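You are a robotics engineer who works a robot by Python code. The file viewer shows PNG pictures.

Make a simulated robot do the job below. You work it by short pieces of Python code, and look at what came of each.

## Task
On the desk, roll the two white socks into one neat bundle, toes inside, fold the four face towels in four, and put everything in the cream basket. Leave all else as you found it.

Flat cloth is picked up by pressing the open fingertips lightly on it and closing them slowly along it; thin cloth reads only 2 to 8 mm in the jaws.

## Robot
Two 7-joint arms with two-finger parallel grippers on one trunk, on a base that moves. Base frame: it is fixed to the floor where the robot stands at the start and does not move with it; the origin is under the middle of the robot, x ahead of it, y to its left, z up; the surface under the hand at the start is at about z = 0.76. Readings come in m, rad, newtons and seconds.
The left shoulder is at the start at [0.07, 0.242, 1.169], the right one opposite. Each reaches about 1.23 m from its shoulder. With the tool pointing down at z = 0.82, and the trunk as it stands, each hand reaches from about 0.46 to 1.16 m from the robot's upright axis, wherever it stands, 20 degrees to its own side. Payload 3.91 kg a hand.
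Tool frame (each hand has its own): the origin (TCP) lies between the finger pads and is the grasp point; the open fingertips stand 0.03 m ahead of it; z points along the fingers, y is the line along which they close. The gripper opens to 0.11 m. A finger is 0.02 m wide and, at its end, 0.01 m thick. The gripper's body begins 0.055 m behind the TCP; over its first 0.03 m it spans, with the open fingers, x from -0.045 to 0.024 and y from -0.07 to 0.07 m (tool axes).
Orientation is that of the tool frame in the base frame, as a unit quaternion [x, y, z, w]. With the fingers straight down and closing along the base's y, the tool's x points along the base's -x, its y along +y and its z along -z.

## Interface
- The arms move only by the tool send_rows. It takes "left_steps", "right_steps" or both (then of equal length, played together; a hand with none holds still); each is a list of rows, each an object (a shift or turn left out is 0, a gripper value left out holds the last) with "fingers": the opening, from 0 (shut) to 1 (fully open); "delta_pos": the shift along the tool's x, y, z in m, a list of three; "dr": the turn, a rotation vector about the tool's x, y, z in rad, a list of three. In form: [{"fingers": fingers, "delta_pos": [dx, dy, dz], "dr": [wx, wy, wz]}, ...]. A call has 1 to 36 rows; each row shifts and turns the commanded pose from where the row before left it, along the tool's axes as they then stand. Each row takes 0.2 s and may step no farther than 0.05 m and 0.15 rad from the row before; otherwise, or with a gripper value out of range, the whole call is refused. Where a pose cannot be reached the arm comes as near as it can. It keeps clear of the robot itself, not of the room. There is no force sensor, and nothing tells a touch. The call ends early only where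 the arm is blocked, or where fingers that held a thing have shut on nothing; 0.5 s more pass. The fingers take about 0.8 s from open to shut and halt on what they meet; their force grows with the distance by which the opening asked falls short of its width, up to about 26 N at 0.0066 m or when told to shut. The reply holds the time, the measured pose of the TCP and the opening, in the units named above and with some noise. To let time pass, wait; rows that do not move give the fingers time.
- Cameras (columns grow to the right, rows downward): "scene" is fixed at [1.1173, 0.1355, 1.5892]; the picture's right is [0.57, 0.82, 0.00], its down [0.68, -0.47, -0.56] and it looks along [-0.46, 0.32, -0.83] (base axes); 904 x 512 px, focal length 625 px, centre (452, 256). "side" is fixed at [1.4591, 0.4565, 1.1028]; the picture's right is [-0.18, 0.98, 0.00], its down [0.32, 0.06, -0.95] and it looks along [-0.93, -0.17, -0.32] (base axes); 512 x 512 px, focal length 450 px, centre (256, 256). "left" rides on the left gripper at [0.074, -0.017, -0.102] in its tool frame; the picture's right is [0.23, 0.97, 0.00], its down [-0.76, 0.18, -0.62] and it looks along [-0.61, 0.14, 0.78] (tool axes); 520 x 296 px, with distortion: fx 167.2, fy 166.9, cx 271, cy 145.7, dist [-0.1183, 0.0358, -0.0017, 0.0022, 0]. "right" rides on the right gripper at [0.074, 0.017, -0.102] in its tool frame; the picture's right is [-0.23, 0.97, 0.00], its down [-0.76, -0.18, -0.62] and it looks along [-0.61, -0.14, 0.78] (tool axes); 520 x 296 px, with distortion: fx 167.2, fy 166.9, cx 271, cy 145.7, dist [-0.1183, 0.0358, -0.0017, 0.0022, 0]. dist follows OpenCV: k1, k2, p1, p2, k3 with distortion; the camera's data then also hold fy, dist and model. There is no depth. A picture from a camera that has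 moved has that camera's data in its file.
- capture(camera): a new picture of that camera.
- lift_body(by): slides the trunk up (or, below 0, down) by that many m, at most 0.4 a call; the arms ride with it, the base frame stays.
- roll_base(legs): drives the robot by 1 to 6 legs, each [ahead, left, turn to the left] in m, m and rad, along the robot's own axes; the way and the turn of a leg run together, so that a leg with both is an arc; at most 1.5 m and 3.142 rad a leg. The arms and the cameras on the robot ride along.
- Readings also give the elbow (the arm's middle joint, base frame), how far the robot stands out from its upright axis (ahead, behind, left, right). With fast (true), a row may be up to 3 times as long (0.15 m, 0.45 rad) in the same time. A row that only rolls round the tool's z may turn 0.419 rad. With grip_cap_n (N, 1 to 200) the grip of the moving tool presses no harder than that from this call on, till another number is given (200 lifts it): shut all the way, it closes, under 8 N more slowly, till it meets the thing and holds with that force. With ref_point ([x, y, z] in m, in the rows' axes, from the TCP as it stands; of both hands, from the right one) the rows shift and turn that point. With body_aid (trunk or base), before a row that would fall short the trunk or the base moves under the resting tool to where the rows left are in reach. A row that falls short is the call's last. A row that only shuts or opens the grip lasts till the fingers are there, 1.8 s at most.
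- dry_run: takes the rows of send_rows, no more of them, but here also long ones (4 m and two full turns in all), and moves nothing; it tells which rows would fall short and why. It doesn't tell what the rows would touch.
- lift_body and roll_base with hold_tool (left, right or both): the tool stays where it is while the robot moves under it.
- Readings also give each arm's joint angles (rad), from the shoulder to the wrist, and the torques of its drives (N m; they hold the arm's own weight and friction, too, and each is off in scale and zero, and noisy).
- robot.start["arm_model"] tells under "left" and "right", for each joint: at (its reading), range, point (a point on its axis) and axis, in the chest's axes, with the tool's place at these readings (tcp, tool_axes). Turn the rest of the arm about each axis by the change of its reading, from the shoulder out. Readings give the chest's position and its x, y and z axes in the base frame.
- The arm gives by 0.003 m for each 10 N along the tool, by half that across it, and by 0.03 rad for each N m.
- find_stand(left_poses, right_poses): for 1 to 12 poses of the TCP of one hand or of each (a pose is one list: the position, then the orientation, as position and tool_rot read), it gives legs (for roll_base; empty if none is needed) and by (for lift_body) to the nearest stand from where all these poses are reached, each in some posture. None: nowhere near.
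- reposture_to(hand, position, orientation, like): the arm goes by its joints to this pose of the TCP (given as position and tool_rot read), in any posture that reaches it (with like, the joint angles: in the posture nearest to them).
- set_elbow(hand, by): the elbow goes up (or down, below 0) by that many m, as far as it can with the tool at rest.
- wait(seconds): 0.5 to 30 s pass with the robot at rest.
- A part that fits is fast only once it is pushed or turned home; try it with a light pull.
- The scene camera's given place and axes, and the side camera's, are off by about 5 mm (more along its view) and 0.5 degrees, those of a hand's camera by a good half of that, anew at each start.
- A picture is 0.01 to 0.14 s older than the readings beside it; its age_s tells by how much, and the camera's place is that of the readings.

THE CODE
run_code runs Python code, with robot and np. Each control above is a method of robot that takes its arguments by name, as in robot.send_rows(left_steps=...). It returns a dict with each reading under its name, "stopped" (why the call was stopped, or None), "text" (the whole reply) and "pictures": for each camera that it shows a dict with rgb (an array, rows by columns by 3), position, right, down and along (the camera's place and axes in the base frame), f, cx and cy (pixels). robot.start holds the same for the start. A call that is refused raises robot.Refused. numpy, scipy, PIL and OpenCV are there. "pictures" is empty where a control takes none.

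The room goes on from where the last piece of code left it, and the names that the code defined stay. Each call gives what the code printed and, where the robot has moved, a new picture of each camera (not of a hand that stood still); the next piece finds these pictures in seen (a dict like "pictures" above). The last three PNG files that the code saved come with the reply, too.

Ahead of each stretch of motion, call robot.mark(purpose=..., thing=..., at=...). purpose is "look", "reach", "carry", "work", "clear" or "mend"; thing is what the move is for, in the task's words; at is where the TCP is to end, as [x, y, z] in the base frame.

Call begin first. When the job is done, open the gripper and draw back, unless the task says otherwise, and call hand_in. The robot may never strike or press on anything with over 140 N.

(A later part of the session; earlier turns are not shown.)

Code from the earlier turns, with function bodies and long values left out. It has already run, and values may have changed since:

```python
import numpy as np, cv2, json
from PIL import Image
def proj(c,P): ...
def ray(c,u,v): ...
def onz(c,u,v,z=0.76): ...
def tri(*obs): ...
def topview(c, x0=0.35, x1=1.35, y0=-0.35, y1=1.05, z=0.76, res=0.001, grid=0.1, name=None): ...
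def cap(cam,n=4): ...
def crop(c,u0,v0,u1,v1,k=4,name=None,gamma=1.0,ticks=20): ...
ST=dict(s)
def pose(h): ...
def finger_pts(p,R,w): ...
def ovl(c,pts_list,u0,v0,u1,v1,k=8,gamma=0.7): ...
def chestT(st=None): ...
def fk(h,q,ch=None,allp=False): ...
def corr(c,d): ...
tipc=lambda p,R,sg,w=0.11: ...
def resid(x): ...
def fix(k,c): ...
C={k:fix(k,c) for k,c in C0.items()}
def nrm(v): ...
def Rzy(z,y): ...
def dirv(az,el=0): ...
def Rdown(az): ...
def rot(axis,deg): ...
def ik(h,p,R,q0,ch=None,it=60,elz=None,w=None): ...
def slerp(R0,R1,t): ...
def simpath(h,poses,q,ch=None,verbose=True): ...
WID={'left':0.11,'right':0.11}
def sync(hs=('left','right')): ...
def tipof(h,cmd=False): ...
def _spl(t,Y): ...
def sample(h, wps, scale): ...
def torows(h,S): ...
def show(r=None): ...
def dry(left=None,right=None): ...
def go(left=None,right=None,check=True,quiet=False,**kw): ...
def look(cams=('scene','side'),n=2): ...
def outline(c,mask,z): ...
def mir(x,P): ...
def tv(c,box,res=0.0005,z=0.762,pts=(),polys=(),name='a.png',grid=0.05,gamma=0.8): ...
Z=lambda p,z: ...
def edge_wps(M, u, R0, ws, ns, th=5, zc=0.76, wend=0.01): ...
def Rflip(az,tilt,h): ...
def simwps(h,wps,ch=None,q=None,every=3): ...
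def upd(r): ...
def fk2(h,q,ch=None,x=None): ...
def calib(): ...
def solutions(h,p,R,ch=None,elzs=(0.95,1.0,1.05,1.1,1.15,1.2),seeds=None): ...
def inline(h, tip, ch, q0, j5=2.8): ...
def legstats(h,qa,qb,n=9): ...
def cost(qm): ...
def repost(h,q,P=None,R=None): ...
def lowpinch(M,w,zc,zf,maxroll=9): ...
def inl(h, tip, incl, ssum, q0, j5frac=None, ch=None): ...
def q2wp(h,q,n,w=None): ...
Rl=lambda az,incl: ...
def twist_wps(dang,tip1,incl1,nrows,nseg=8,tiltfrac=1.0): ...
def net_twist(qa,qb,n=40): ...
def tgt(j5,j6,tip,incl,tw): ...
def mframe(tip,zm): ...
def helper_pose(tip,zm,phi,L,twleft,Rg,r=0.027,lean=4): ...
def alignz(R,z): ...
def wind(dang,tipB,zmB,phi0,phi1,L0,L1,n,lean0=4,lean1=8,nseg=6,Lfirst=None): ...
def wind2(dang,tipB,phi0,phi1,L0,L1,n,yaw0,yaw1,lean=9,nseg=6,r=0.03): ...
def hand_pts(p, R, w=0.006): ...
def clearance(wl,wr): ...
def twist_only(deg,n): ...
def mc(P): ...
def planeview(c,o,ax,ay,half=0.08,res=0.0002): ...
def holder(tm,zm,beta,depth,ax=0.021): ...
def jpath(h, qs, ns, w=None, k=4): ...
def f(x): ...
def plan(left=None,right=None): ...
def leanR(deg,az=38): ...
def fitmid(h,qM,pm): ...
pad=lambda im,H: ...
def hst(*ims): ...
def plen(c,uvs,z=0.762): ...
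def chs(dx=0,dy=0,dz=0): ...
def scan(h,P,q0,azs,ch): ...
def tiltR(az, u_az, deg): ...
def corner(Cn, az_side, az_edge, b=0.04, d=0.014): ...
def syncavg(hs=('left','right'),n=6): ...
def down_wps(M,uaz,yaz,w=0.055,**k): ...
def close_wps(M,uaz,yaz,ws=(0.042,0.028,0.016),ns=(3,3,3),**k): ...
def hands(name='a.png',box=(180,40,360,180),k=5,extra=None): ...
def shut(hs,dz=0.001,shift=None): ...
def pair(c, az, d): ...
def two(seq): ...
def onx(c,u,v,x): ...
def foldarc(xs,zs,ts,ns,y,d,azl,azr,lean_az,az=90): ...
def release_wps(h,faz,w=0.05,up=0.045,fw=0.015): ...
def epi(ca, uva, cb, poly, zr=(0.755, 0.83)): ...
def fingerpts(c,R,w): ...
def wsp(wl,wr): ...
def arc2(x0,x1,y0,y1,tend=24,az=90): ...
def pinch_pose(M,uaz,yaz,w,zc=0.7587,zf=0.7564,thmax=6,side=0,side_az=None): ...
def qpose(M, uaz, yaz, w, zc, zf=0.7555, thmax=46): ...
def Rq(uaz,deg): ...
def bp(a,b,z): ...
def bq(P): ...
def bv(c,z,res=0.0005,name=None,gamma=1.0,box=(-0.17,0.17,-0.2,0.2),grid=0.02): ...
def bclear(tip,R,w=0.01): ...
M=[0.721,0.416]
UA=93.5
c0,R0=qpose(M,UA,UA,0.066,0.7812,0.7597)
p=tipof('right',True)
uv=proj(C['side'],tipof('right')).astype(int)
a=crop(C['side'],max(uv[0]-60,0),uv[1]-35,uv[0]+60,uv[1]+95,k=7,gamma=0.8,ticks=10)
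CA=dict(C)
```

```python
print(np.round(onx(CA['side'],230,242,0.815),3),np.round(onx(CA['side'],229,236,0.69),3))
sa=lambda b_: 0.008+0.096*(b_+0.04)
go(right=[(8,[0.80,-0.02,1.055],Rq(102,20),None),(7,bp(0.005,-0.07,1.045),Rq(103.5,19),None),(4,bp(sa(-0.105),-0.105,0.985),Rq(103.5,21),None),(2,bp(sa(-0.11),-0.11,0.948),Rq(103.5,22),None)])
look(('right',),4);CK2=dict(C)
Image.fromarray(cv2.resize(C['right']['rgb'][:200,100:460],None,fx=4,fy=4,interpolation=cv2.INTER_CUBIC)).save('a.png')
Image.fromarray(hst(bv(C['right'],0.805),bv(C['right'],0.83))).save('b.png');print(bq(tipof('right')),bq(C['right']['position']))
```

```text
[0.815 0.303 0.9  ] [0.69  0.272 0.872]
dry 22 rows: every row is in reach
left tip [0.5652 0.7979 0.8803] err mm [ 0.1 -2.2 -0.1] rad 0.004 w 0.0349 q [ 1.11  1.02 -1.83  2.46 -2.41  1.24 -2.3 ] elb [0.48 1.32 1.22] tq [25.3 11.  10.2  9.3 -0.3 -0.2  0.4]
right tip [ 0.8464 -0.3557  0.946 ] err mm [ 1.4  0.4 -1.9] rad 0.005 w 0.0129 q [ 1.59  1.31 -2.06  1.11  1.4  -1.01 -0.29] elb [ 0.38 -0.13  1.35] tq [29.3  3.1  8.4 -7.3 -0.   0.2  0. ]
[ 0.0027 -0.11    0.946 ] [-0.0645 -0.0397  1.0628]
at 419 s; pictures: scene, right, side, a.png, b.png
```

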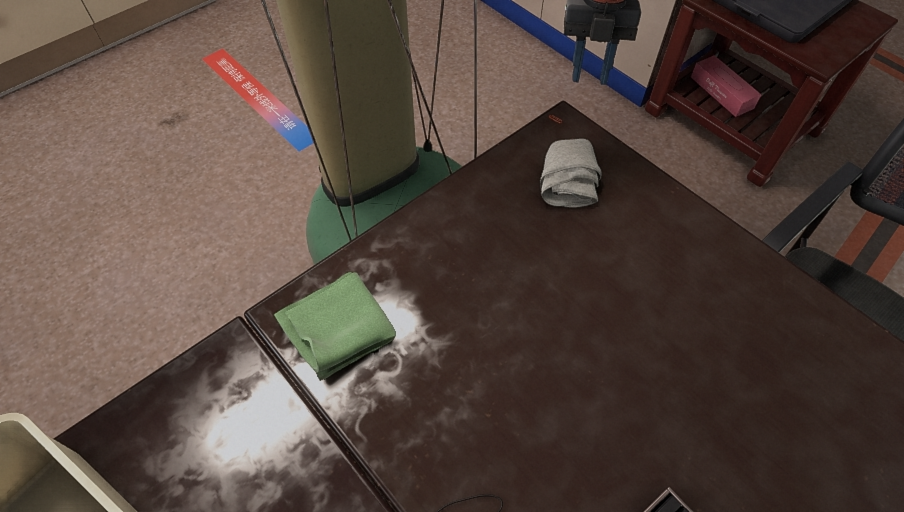

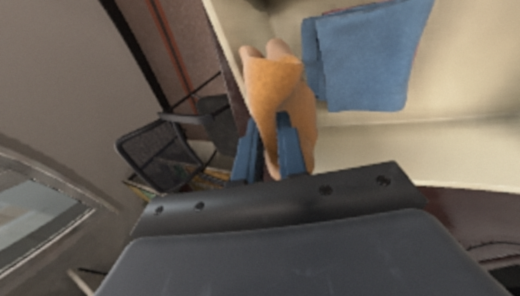

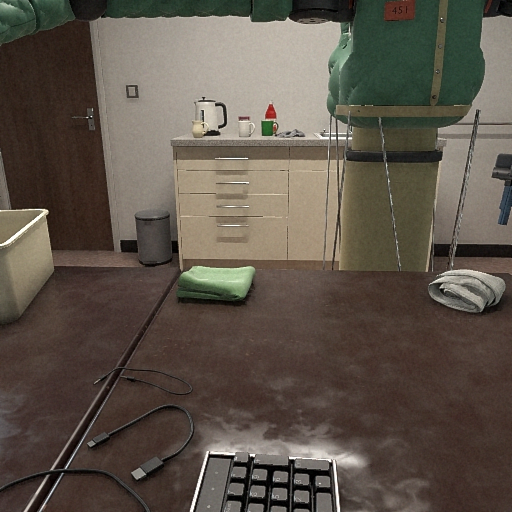

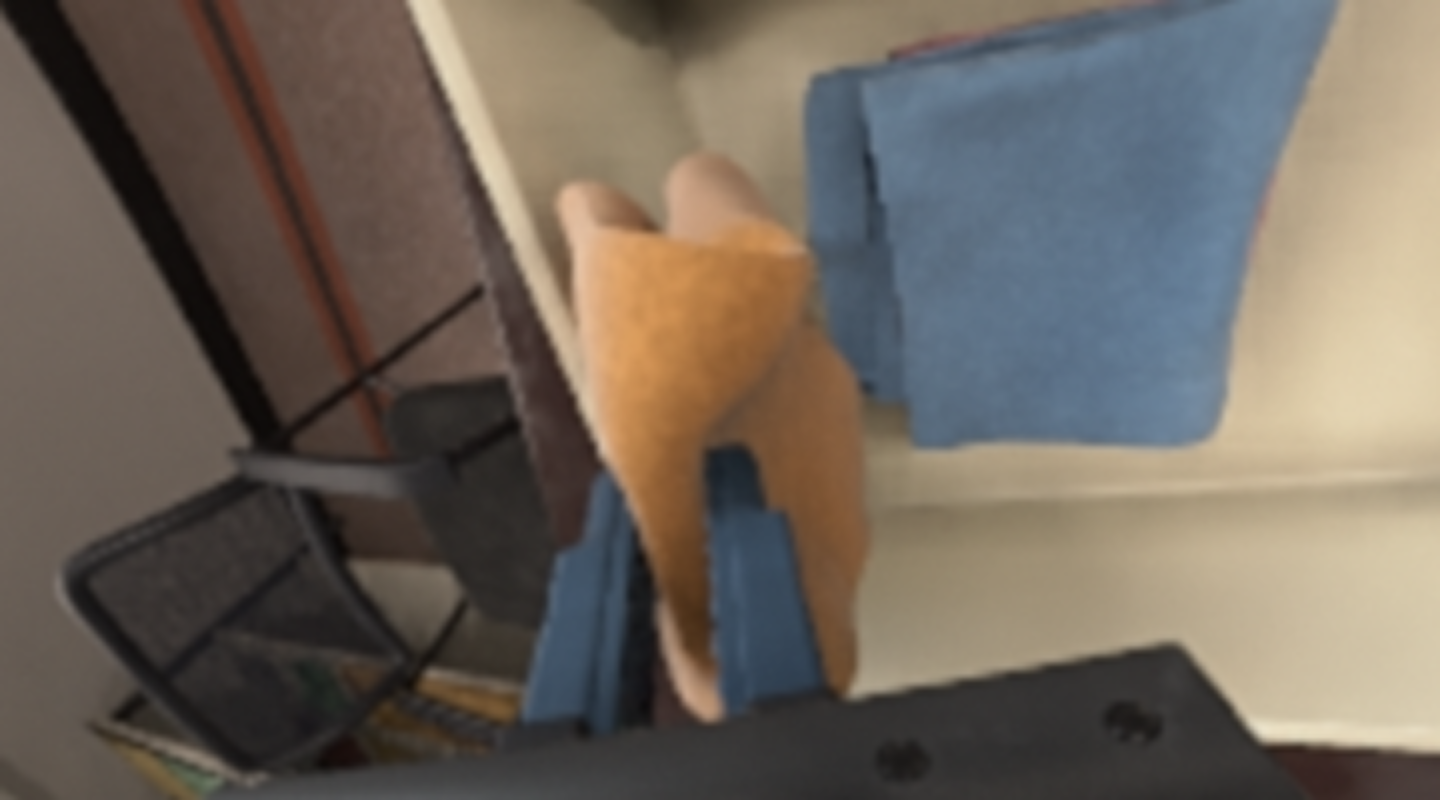

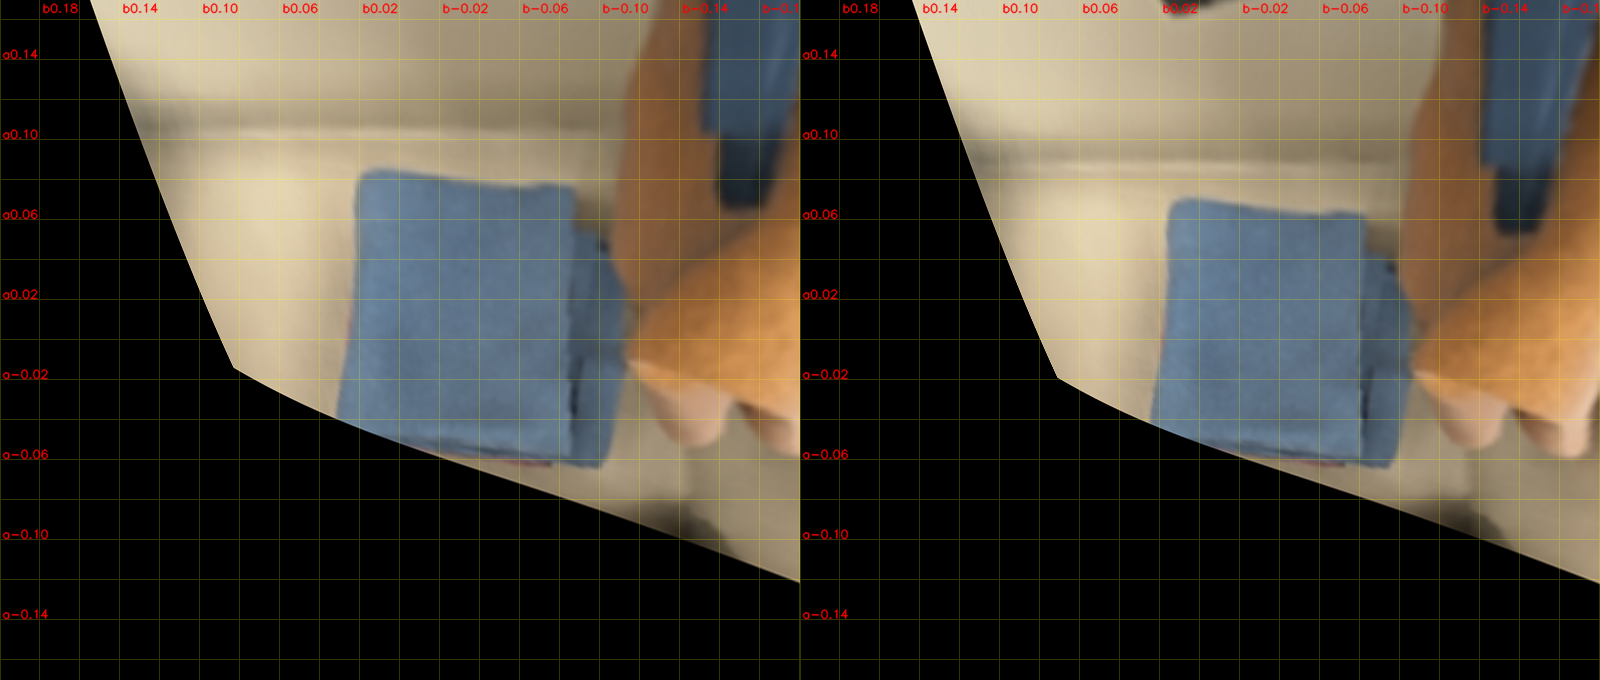

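```python
P,r=tri((CA['side'],229,236),(CA['right'],276,39));print(np.round(P,3),r)
P,r=tri((CA['side'],200,193),(CA['right'],245,45));print(np.round(P,3),r)
sync(['right'])
LAY=[(-0.088,0.93,22),(-0.060,0.912,21),(-0.042,0.888,17),(-0.028,0.864,12),(-0.020,0.842,7)]
go(right=[(n,bp(sa(b_),b_,z_),Rq(103.5,dg),None) for n,(b_,z_,dg) in zip((2,2,2,2,2),LAY)])
look(('right',),4);CK3=dict(C)
Image.fromarray(cv2.resize(C['right']['rgb'][:200,100:460],None,fx=4,fy=4,interpolation=cv2.INTER_CUBIC)).save('a.png')
Image.fromarray(hst(bv(C['right'],0.81),bv(C['right'],0.835))).save('b.png');print(bq(tipof('right')),bq(C['right']['position']))
```

```text
[0.701 0.257 0.882] [0.0183 0.0183]
[0.699 0.224 0.951] [0.0017 0.0017]
dry 10 rows: every row is in reach
left tip [0.565  0.798  0.8804] err mm [-0.1 -2.1  0. ] rad 0.004 w 0.0349 q [ 1.11  1.02 -1.83  2.46 -2.41  1.24 -2.3 ] elb [0.48 1.32 1.22] tq [25.5 10.6 11.7  7.2 -0.4 -0.1  0.4]
right tip [ 0.8226 -0.2683  0.8425] err mm [-1.2  0.   0.5] rad 0.004 w 0.0129 q [ 1.44  1.28 -2.04  1.13  1.67 -0.96 -0.35] elb [ 0.39 -0.12  1.32] tq [27.8 11.6  7.5 -8.6  0.2  0.2 -0.2]
[ 0.0087 -0.0196  0.8425] [-0.0609  0.0196  0.9718]
at 422 s; pictures: scene, right, side, a.png, b.png
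```

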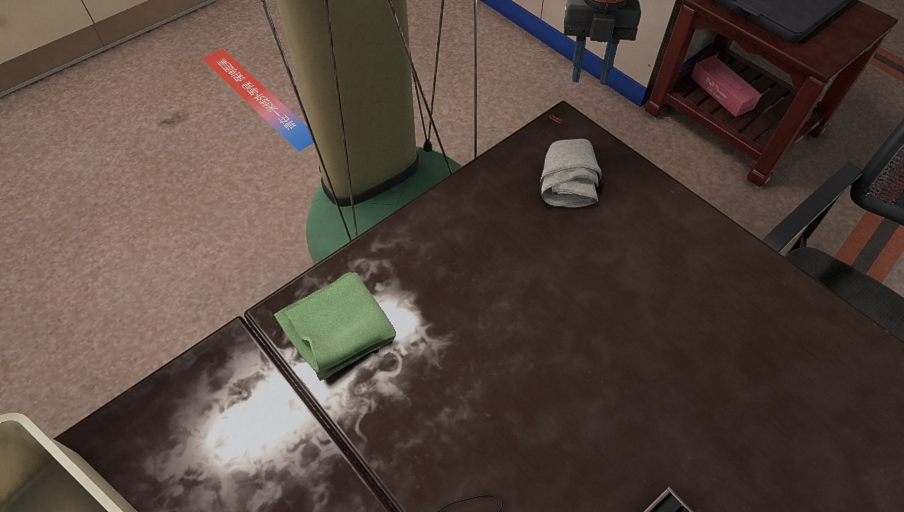

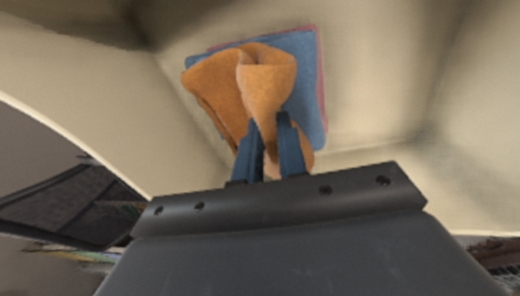

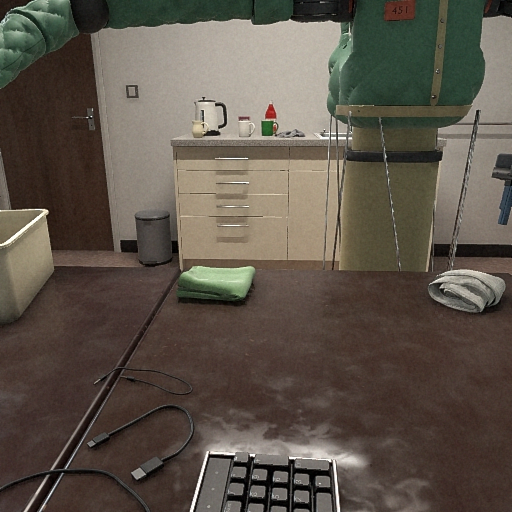

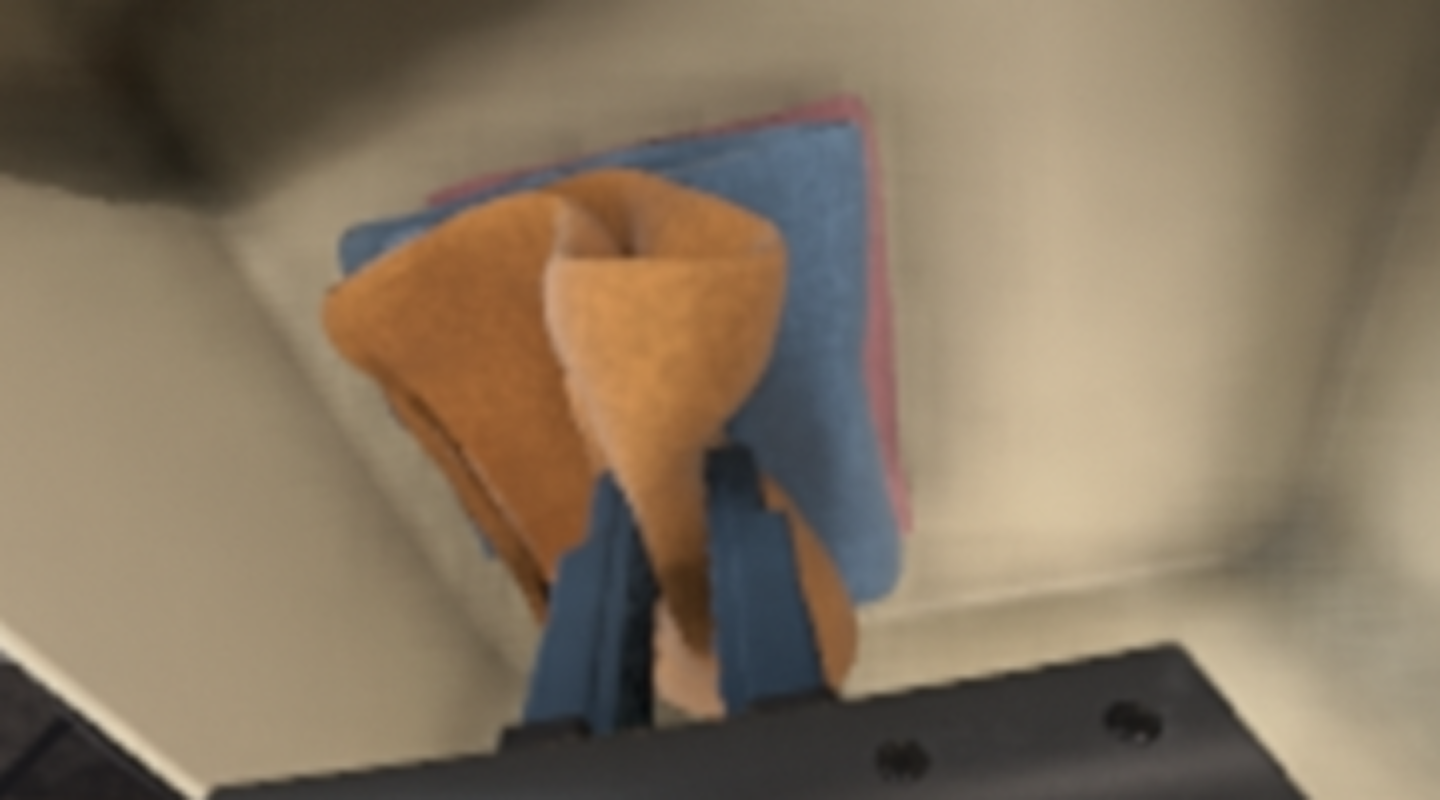

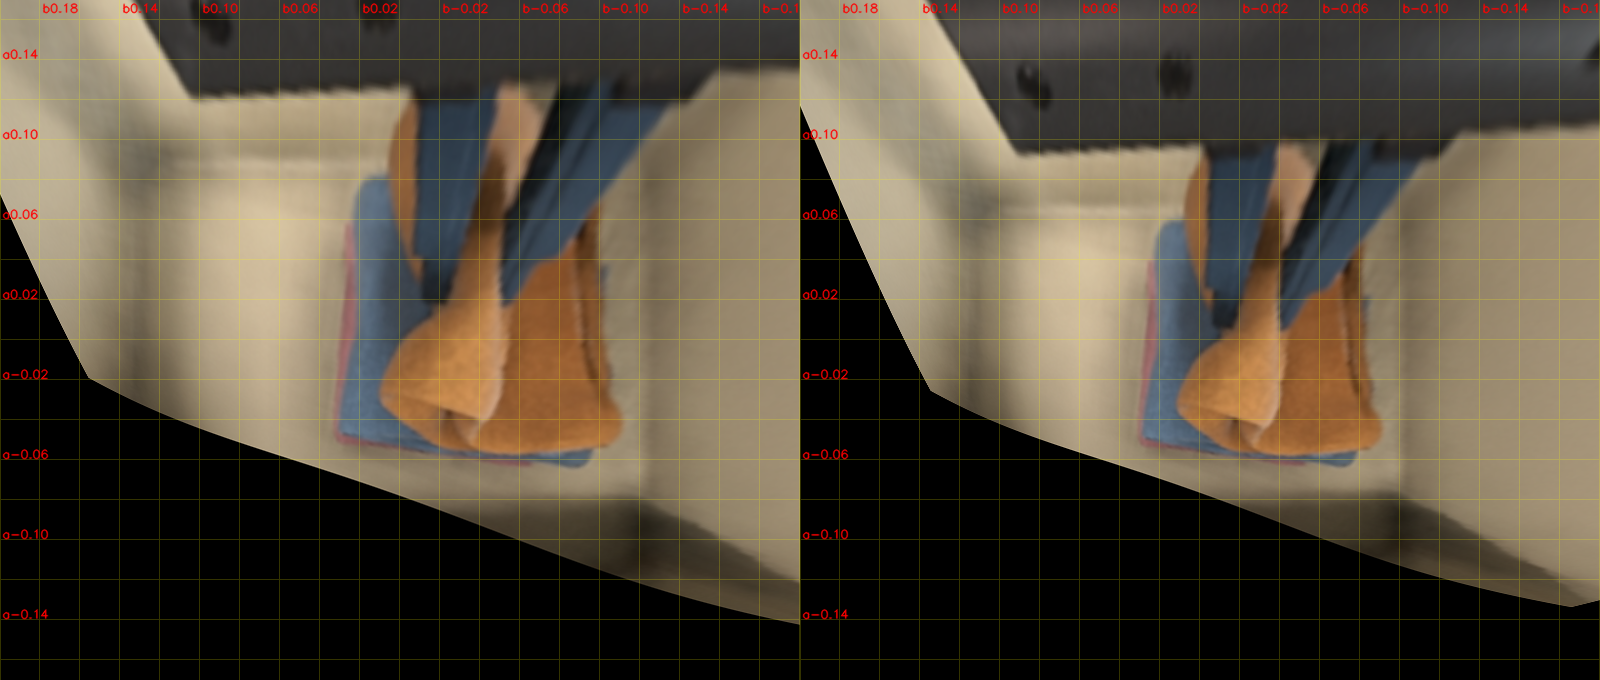

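```python
go(right=[(2,bp(sa(-0.02),-0.02,0.829),Rq(103.5,3),None)],check=False)
robot.mark(purpose='clear',thing='orange face towel',at=list(map(float,bp(0.0,-0.02,1.0))))
WID['right']=0.014
wp=[(5,bp(sa(-0.005),-0.005,0.829),Rq(103.5,1),0.086),(3,bp(sa(0),0.002,0.875),Rq(103.5,6),0.086),(3,bp(0.0,-0.01,0.97),Rq(102,12),0.07)]
print([bclear(w_[1],w_[2],w_[3]) for w_ in wp])
go(right=wp)
look(('right',),4);CK4=dict(C)
Image.fromarray(cv2.resize(C['right']['rgb'][:160,170:390],None,fx=6,fy=6,interpolation=cv2.INTER_CUBIC)).save('a.png')
Image.fromarray(hst(bv(C['right'],0.815),bv(C['right'],0.835))).save('b.png');print(bq(tipof('right')),bq(C['right']['position']))
```

```text
left tip [0.5651 0.7979 0.8803] err mm [ 0.  -2.2 -0.1] rad 0.004 w 0.0349 q [ 1.11  1.02 -1.83  2.46 -2.41  1.24 -2.3 ] elb [0.48 1.32 1.22] tq [26.4 10.7 10.8  8.1 -0.2 -0.2  0.4]
right tip [ 0.8227 -0.2691  0.8286] err mm [-1.1 -0.6 -0.4] rad 0.006 w 0.0129 q [ 1.39  1.25 -2.01  1.06  1.78 -0.98 -0.45] elb [ 0.41 -0.12  1.31] tq [29.6 15.5  7.6 -7.6  0.3  0.  -0.1]
[np.float64(0.063), np.float64(0.098), np.float64(0.133)]
dry 11 rows: every row is in reach
left tip [0.5647 0.7981 0.8802] err mm [-0.3 -1.9 -0.1] rad 0.003 w 0.0349 q [ 1.11  1.02 -1.83  2.46 -2.41  1.24 -2.3 ] elb [0.48 1.32 1.22] tq [25.1  9.4 11.7  8.  -0.2 -0.   0.4]
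right tip [ 0.8096 -0.2621  0.9702] err mm [-1.6  0.1  0.2] rad 0.006 w 0.0701 q [ 1.66  1.42 -2.02  1.36  1.44 -1.17 -0.2 ] elb [ 0.33 -0.14  1.36] tq [25.2 -3.  12.2 -3.6  0.2  0.1 -0. ]
[-0.0016 -0.0095  0.9702] [-0.0684  0.0425  1.0961]
at 426 s; pictures: scene, right, side, a.png, b.png
```

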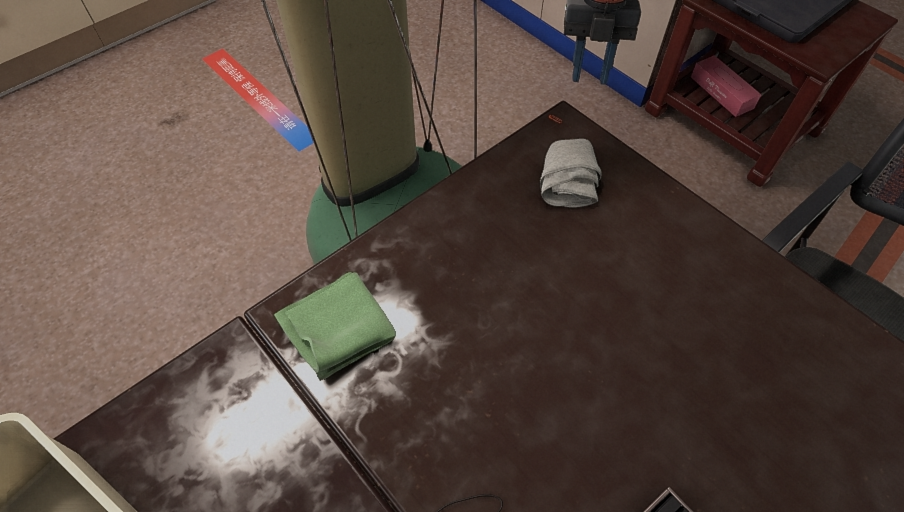

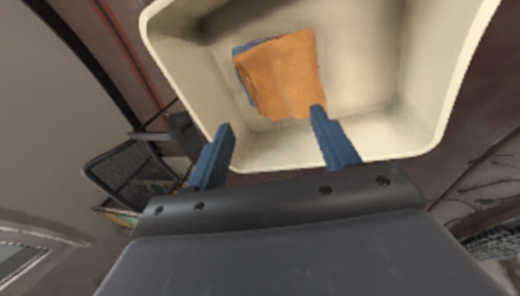

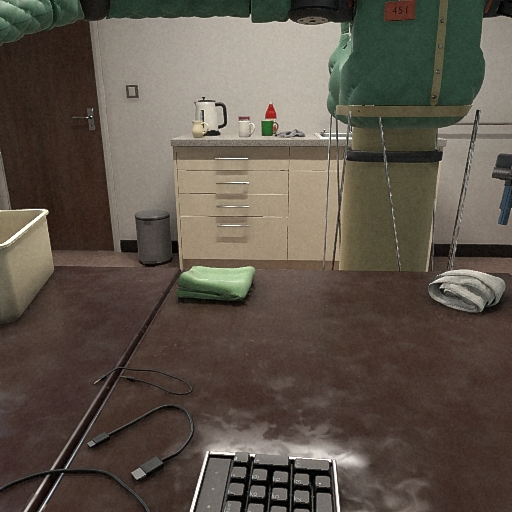

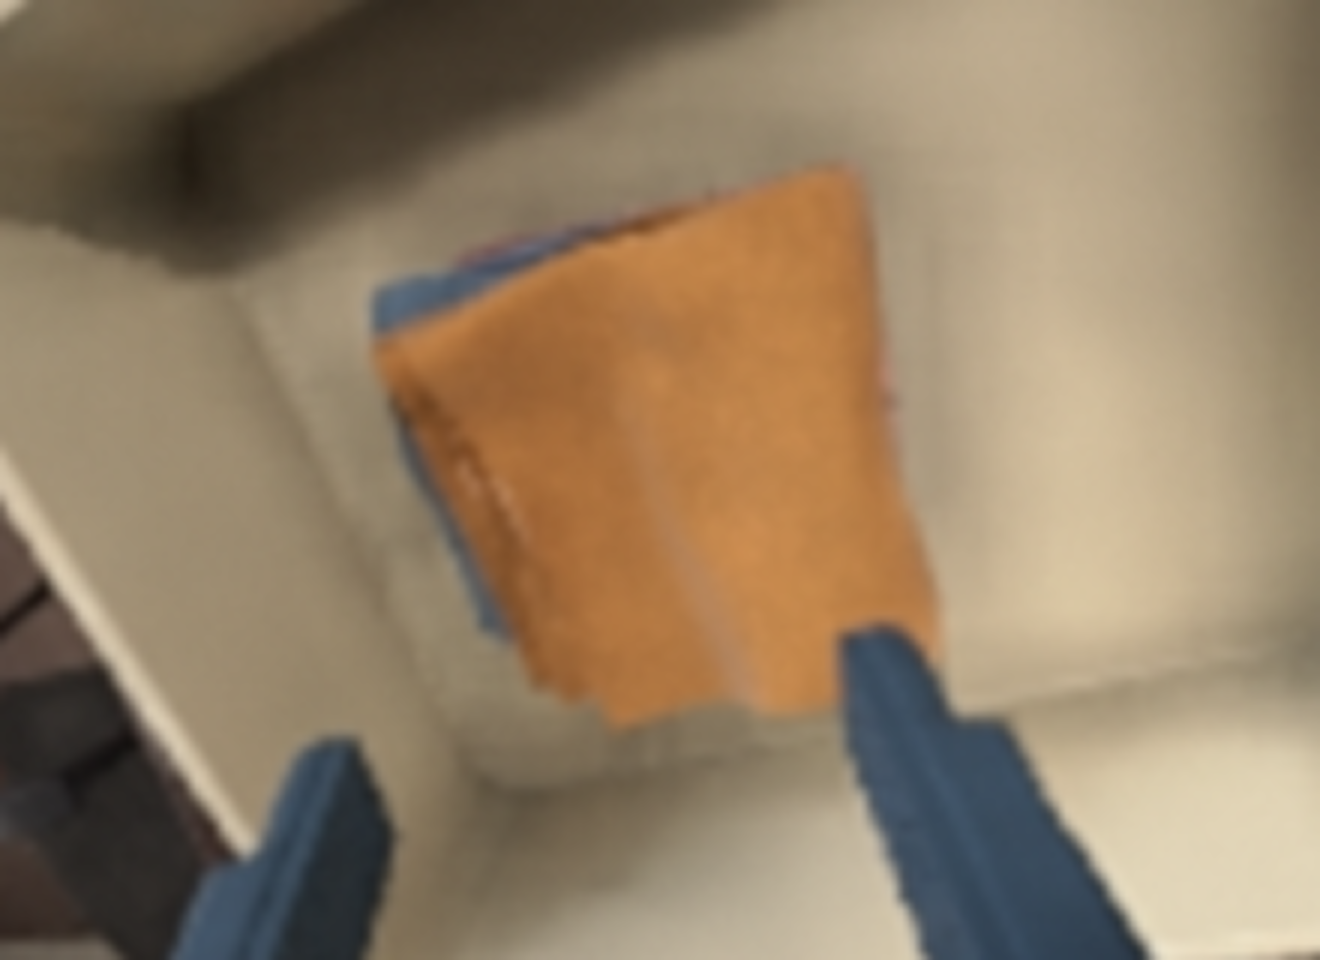

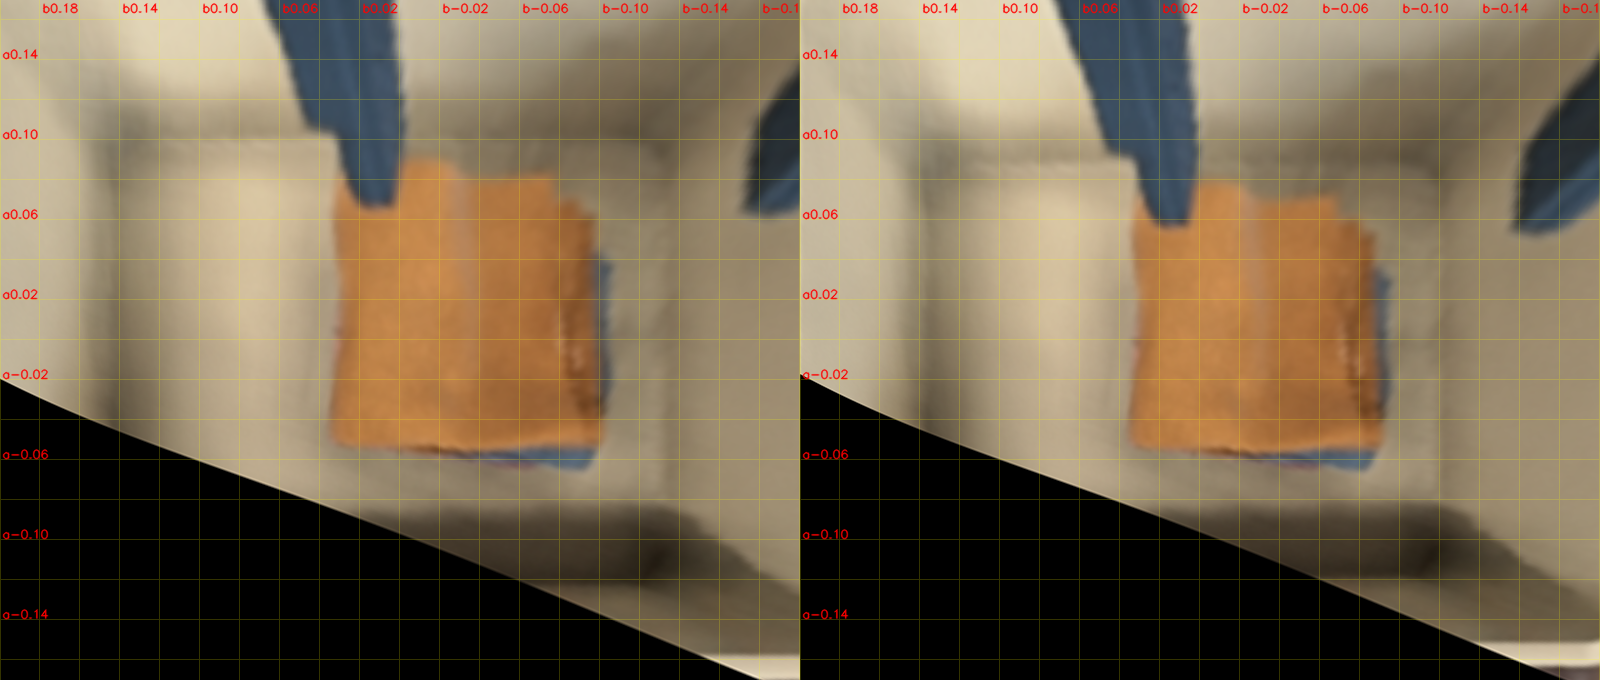

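```python
sync(['right'])
M=[0.669,0.257];UA=90
c0,R0=qpose(M,UA,UA,0.066,0.7765,0.7598)
wp=[(6,[0.74,0.0,0.97],Rq(97,14),0.066),(6,c0+[0.006,-0.02,0.08],R0,0.066),(3,c0+[0,0,0.028],R0,0.066)]
simwps('right',wp+[(n,*qpose(M,UA,UA,w,zc,0.7598),w) for n,w,zc in((3,0.066,0.7765),(4,0.042,0.7755),(3,0.031,0.7765),(3,0.022,0.7795))],every=7)
robot.mark(purpose='reach',thing='green face towel',at=list(map(float,c0-0.03*R0[:,2])))
go(right=wp)
sync(['right'])
go(right=[(3,c0,R0,0.066)],check=False)
look(('scene','right','side'),3)
Image.fromarray(hst(crop(C['side'],160,215,310,325,k=6,gamma=0.8,ticks=0),crop(C['right'],160,0,400,180,k=4,gamma=0.8,ticks=0))).save('a.png')
print(np.round(fingerpts(tipof('right'),pose('right')[1],ST['right_grip_width']),4)[::2])
```

```text
right 6 [0.73 0.06 0.99] [ 1.66  1.44 -2.04  2.04  1.19 -1.35  0.6 ] err 0.000 elb [ 0.33 -0.15  1.35]
right 13 [0.67 0.29 0.84] [ 1.4   1.03 -2.12  2.13  1.   -1.27  1.3 ] err 0.000 elb [ 0.51 -0.06  1.29]
right 20 [0.67 0.29 0.8 ] [ 1.34  0.98 -2.14  2.07  0.94 -1.27  1.34] err 0.000 elb [ 0.53 -0.05  1.27]
right 27 [0.67 0.28 0.8 ] [ 1.34  0.82 -2.21  2.02  0.91 -1.62  1.48] err 0.000 elb [0.59 0.01 1.25]
dry 17 rows: every row is in reach
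left tip [0.565  0.7985 0.8802] err mm [ 0.  -1.5 -0.2] rad 0.000 w 0.0349 q [ 1.11  1.01 -1.83  2.46 -2.41  1.24 -2.3 ] elb [0.48 1.31 1.22] tq [24.6 10.8 10.9  8.8 -0.2 -0.   0.4]
right tip [0.6683 0.2906 0.798 ] err mm [-0.9  1.4  0.8] rad 0.007 w 0.0672 q [ 1.36  1.02 -2.11  2.12  0.97 -1.26  1.31] elb [ 0.51 -0.06  1.28] tq [29.9 12.   7.5  4.5  0.2 -0.  -0.1]
left tip [0.5648 0.7984 0.8803] err mm [-0.2 -1.6 -0.1] rad 0.000 w 0.0349 q [ 1.11  1.01 -1.83  2.46 -2.41  1.24 -2.3 ] elb [0.48 1.31 1.22] tq [24.   9.8 10.1  7.6 -0.2 -0.3  0.3]
right tip [0.6692 0.2887 0.7699] err mm [ 0.4 -0.4  0.6] rad 0.008 w 0.0671 q [ 1.32  1.   -2.11  2.08  0.95 -1.24  1.31] elb [ 0.51 -0.05  1.27] tq [29.2 12.6  5.7  5.6  0.3 -0.   0.1]
[[0.6792 0.2559 0.7773]
 [0.6792 0.2462 0.7796]
 [0.6793 0.3213 0.7623]
 [0.6793 0.3311 0.76  ]]
at 431 s; pictures: scene, right, side, a.png
```

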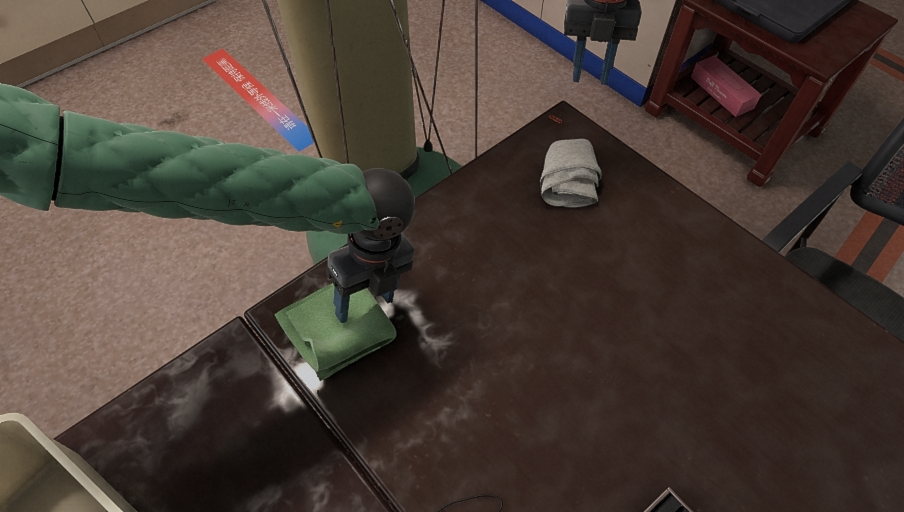

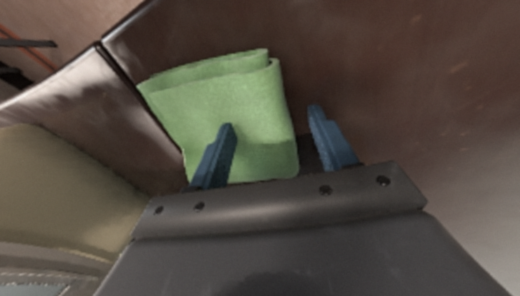

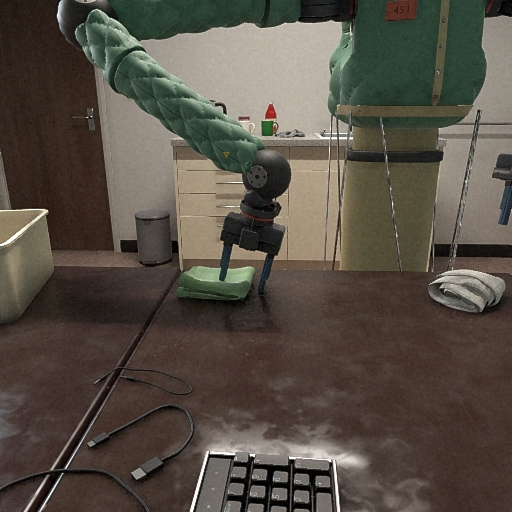

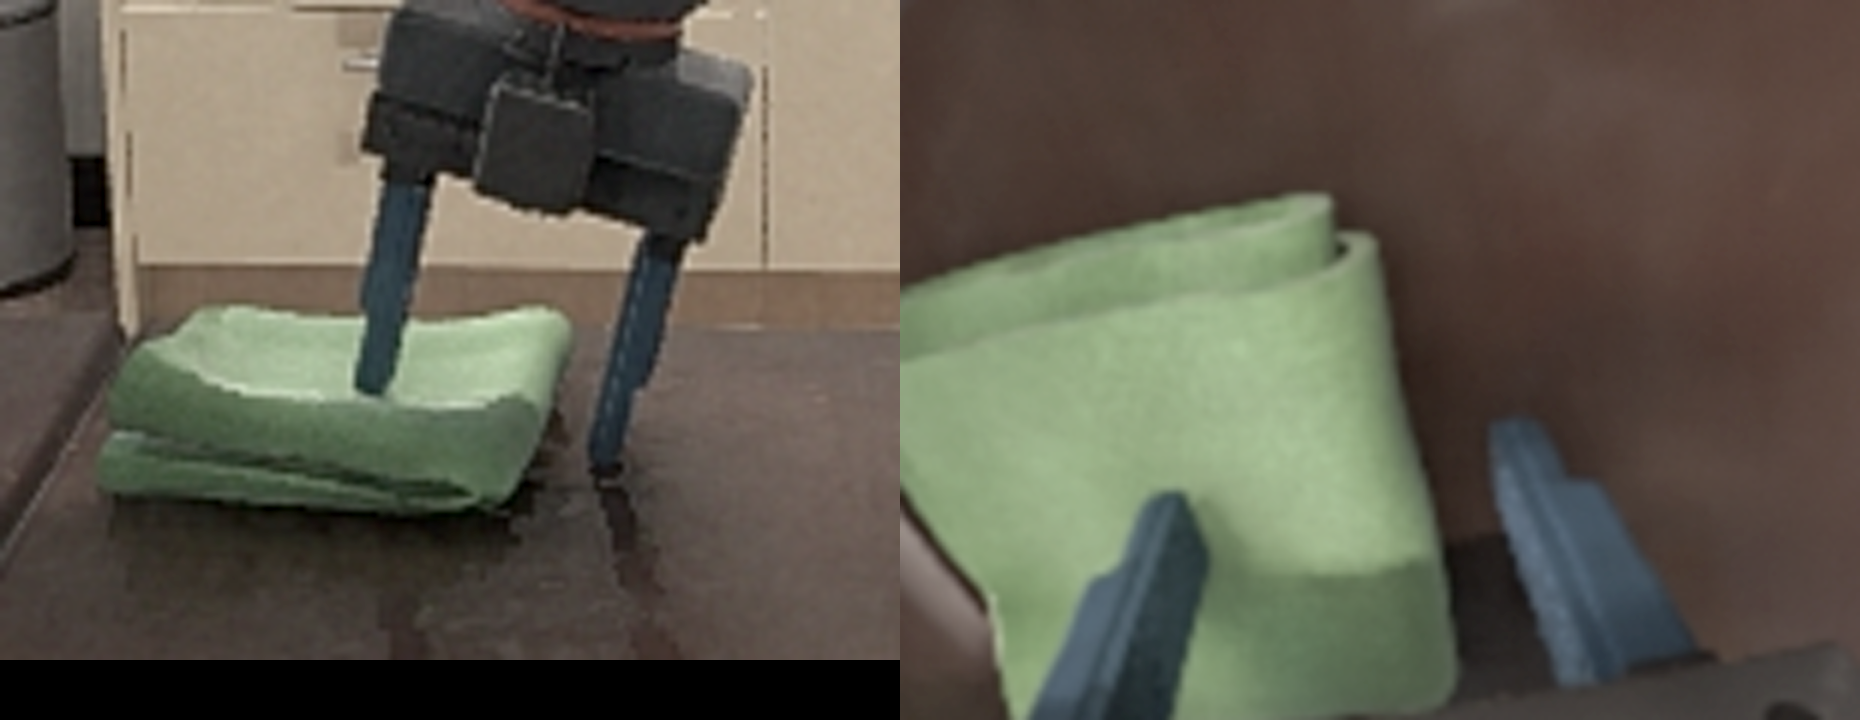

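```python
robot.mark(purpose='work',thing='green face towel',at=[0.669,0.285,0.797])
try:
    go(right=[(n,*qpose(M,UA,UA,w,zc,0.7598),w) for n,w,zc in((2,0.056,0.7755),(3,0.042,0.7752),(3,0.031,0.7762),(3,0.022,0.7795))],grip_cap_n=14)
    p=tipof('right',True)
    go(right=[(1,p+[0,-0.001,0.001],None,0.0),(3,p+[0,-0.001,0.002],None,0.0)],check=False)
except RuntimeError as e: print(e)
look(('scene','right','side'),3)
Image.fromarray(hst(crop(C['side'],160,215,310,325,k=6,gamma=0.8,ticks=0),crop(C['right'],160,0,400,180,k=4,gamma=0.8,ticks=0))).save('a.png')
```

```text
dry 11 rows: every row is in reach
left tip [0.5652 0.7992 0.88  ] err mm [ 0.2 -0.8 -0.4] rad 0.000 w 0.0349 q [ 1.11  1.01 -1.83  2.46 -2.41  1.24 -2.3 ] elb [0.48 1.31 1.22] tq [25.4 10.3 11.6  9.2 -0.2 -0.1  0.5]
right tip [0.669  0.2657 0.7733] err mm [0.4 0.1 0.5] rad 0.012 w 0.0223 q [ 1.34  0.83 -2.2   2.02  0.92 -1.62  1.47] elb [0.58 0.01 1.25] tq [32.4 11.4  6.1  4.5  0.7 -0.6 -0.2]
left tip [0.565  0.799  0.8802] err mm [ 0.  -1.  -0.2] rad 0.000 w 0.0349 q [ 1.11  1.01 -1.83  2.46 -2.41  1.24 -2.3 ] elb [0.48 1.31 1.22] tq [25.2 10.  11.4  8.  -0.2 -0.1  0.5]
right tip [0.6692 0.2642 0.7749] err mm [ 0.4 -0.4  0.1] rad 0.007 w 0.013 q [ 1.34  0.83 -2.2   2.02  0.91 -1.62  1.47] elb [0.58 0.01 1.26] tq [33.4  9.7  6.   5.1  0.2 -0.   0.1]
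at 435 s; pictures: scene, right, side, a.png
```

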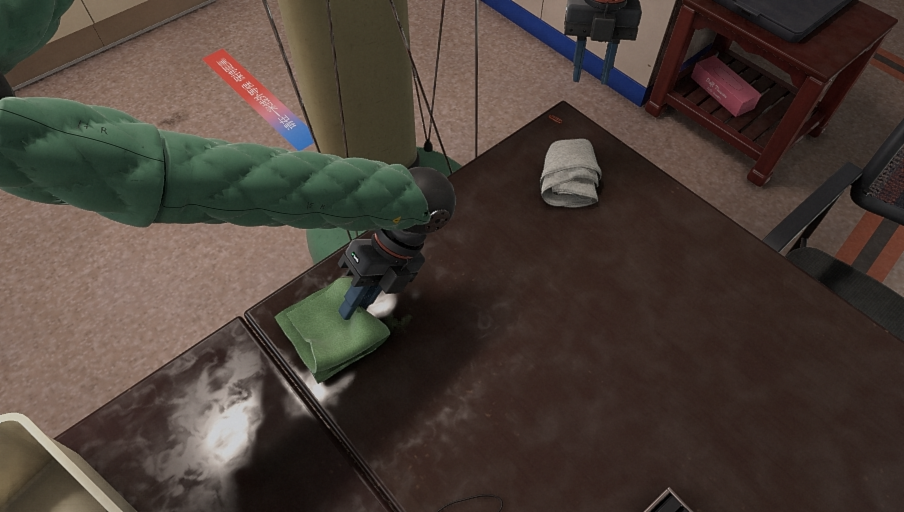

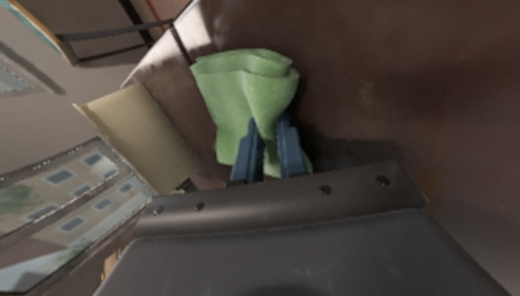

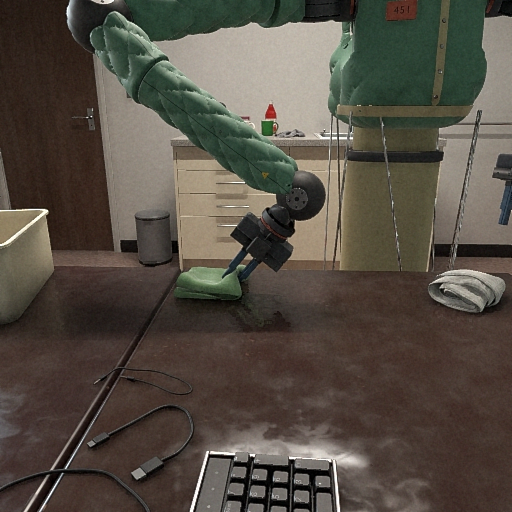

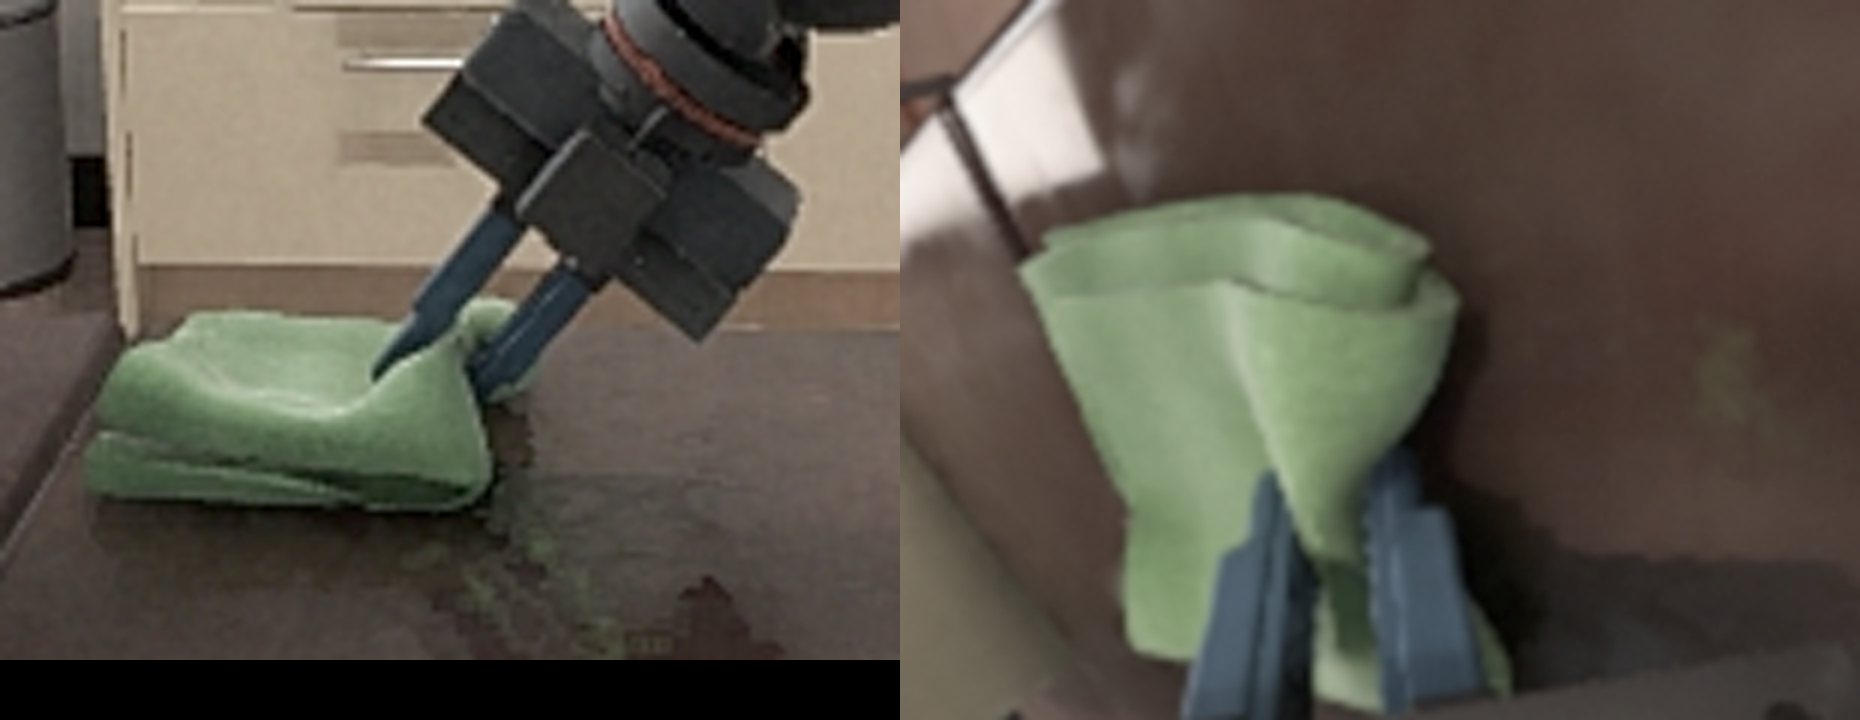

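```python
robot.mark(purpose='carry',thing='green face towel',at=list(map(float,bp(0.01,-0.02,0.88))))
p=tipof('right',True)
go(right=[(3,p+[0,-0.002,0.04],Rq(UA,34),None),(4,p+[0.005,-0.02,0.13],Rq(93,25),None),(5,[0.72,0.08,1.035],Rq(99,22),None),(8,bp(0.0,-0.04,1.05),Rq(106,20),None),(4,bp(0.008,-0.095,1.0),Rq(107,21),None),(2,bp(0.009,-0.1,0.972),Rq(107,22),None)])
look(('right',),4);CK2=dict(C)
Image.fromarray(cv2.resize(C['right']['rgb'][:200,100:460],None,fx=4,fy=4,interpolation=cv2.INTER_CUBIC)).save('a.png')
Image.fromarray(hst(bv(C['right'],0.825),bv(C['right'],0.85))).save('b.png');print(bq(tipof('right')),bq(C['right']['position']))
```

```text
dry 28 rows: every row is in reach
left tip [0.5651 0.7979 0.8803] err mm [ 0.  -2.2 -0.1] rad 0.004 w 0.0349 q [ 1.11  1.02 -1.83  2.46 -2.41  1.24 -2.3 ] elb [0.48 1.32 1.22] tq [25.7  9.4 10.7  8.8 -0.2 -0.2  0.5]
right tip [ 0.8496 -0.3458  0.9702] err mm [ 0.6 -1.6 -1.7] rad 0.004 w 0.0126 q [ 1.65  1.34 -2.06  1.16  1.38 -1.03 -0.33] elb [ 0.37 -0.13  1.36] tq [28.8 -1.1  9.7 -6.4  0.   0.2 -0.1]
[ 0.009  -0.1016  0.9702] [-0.0622 -0.0354  1.087 ]
at 442 s; pictures: scene, right, side, a.png, b.png
```

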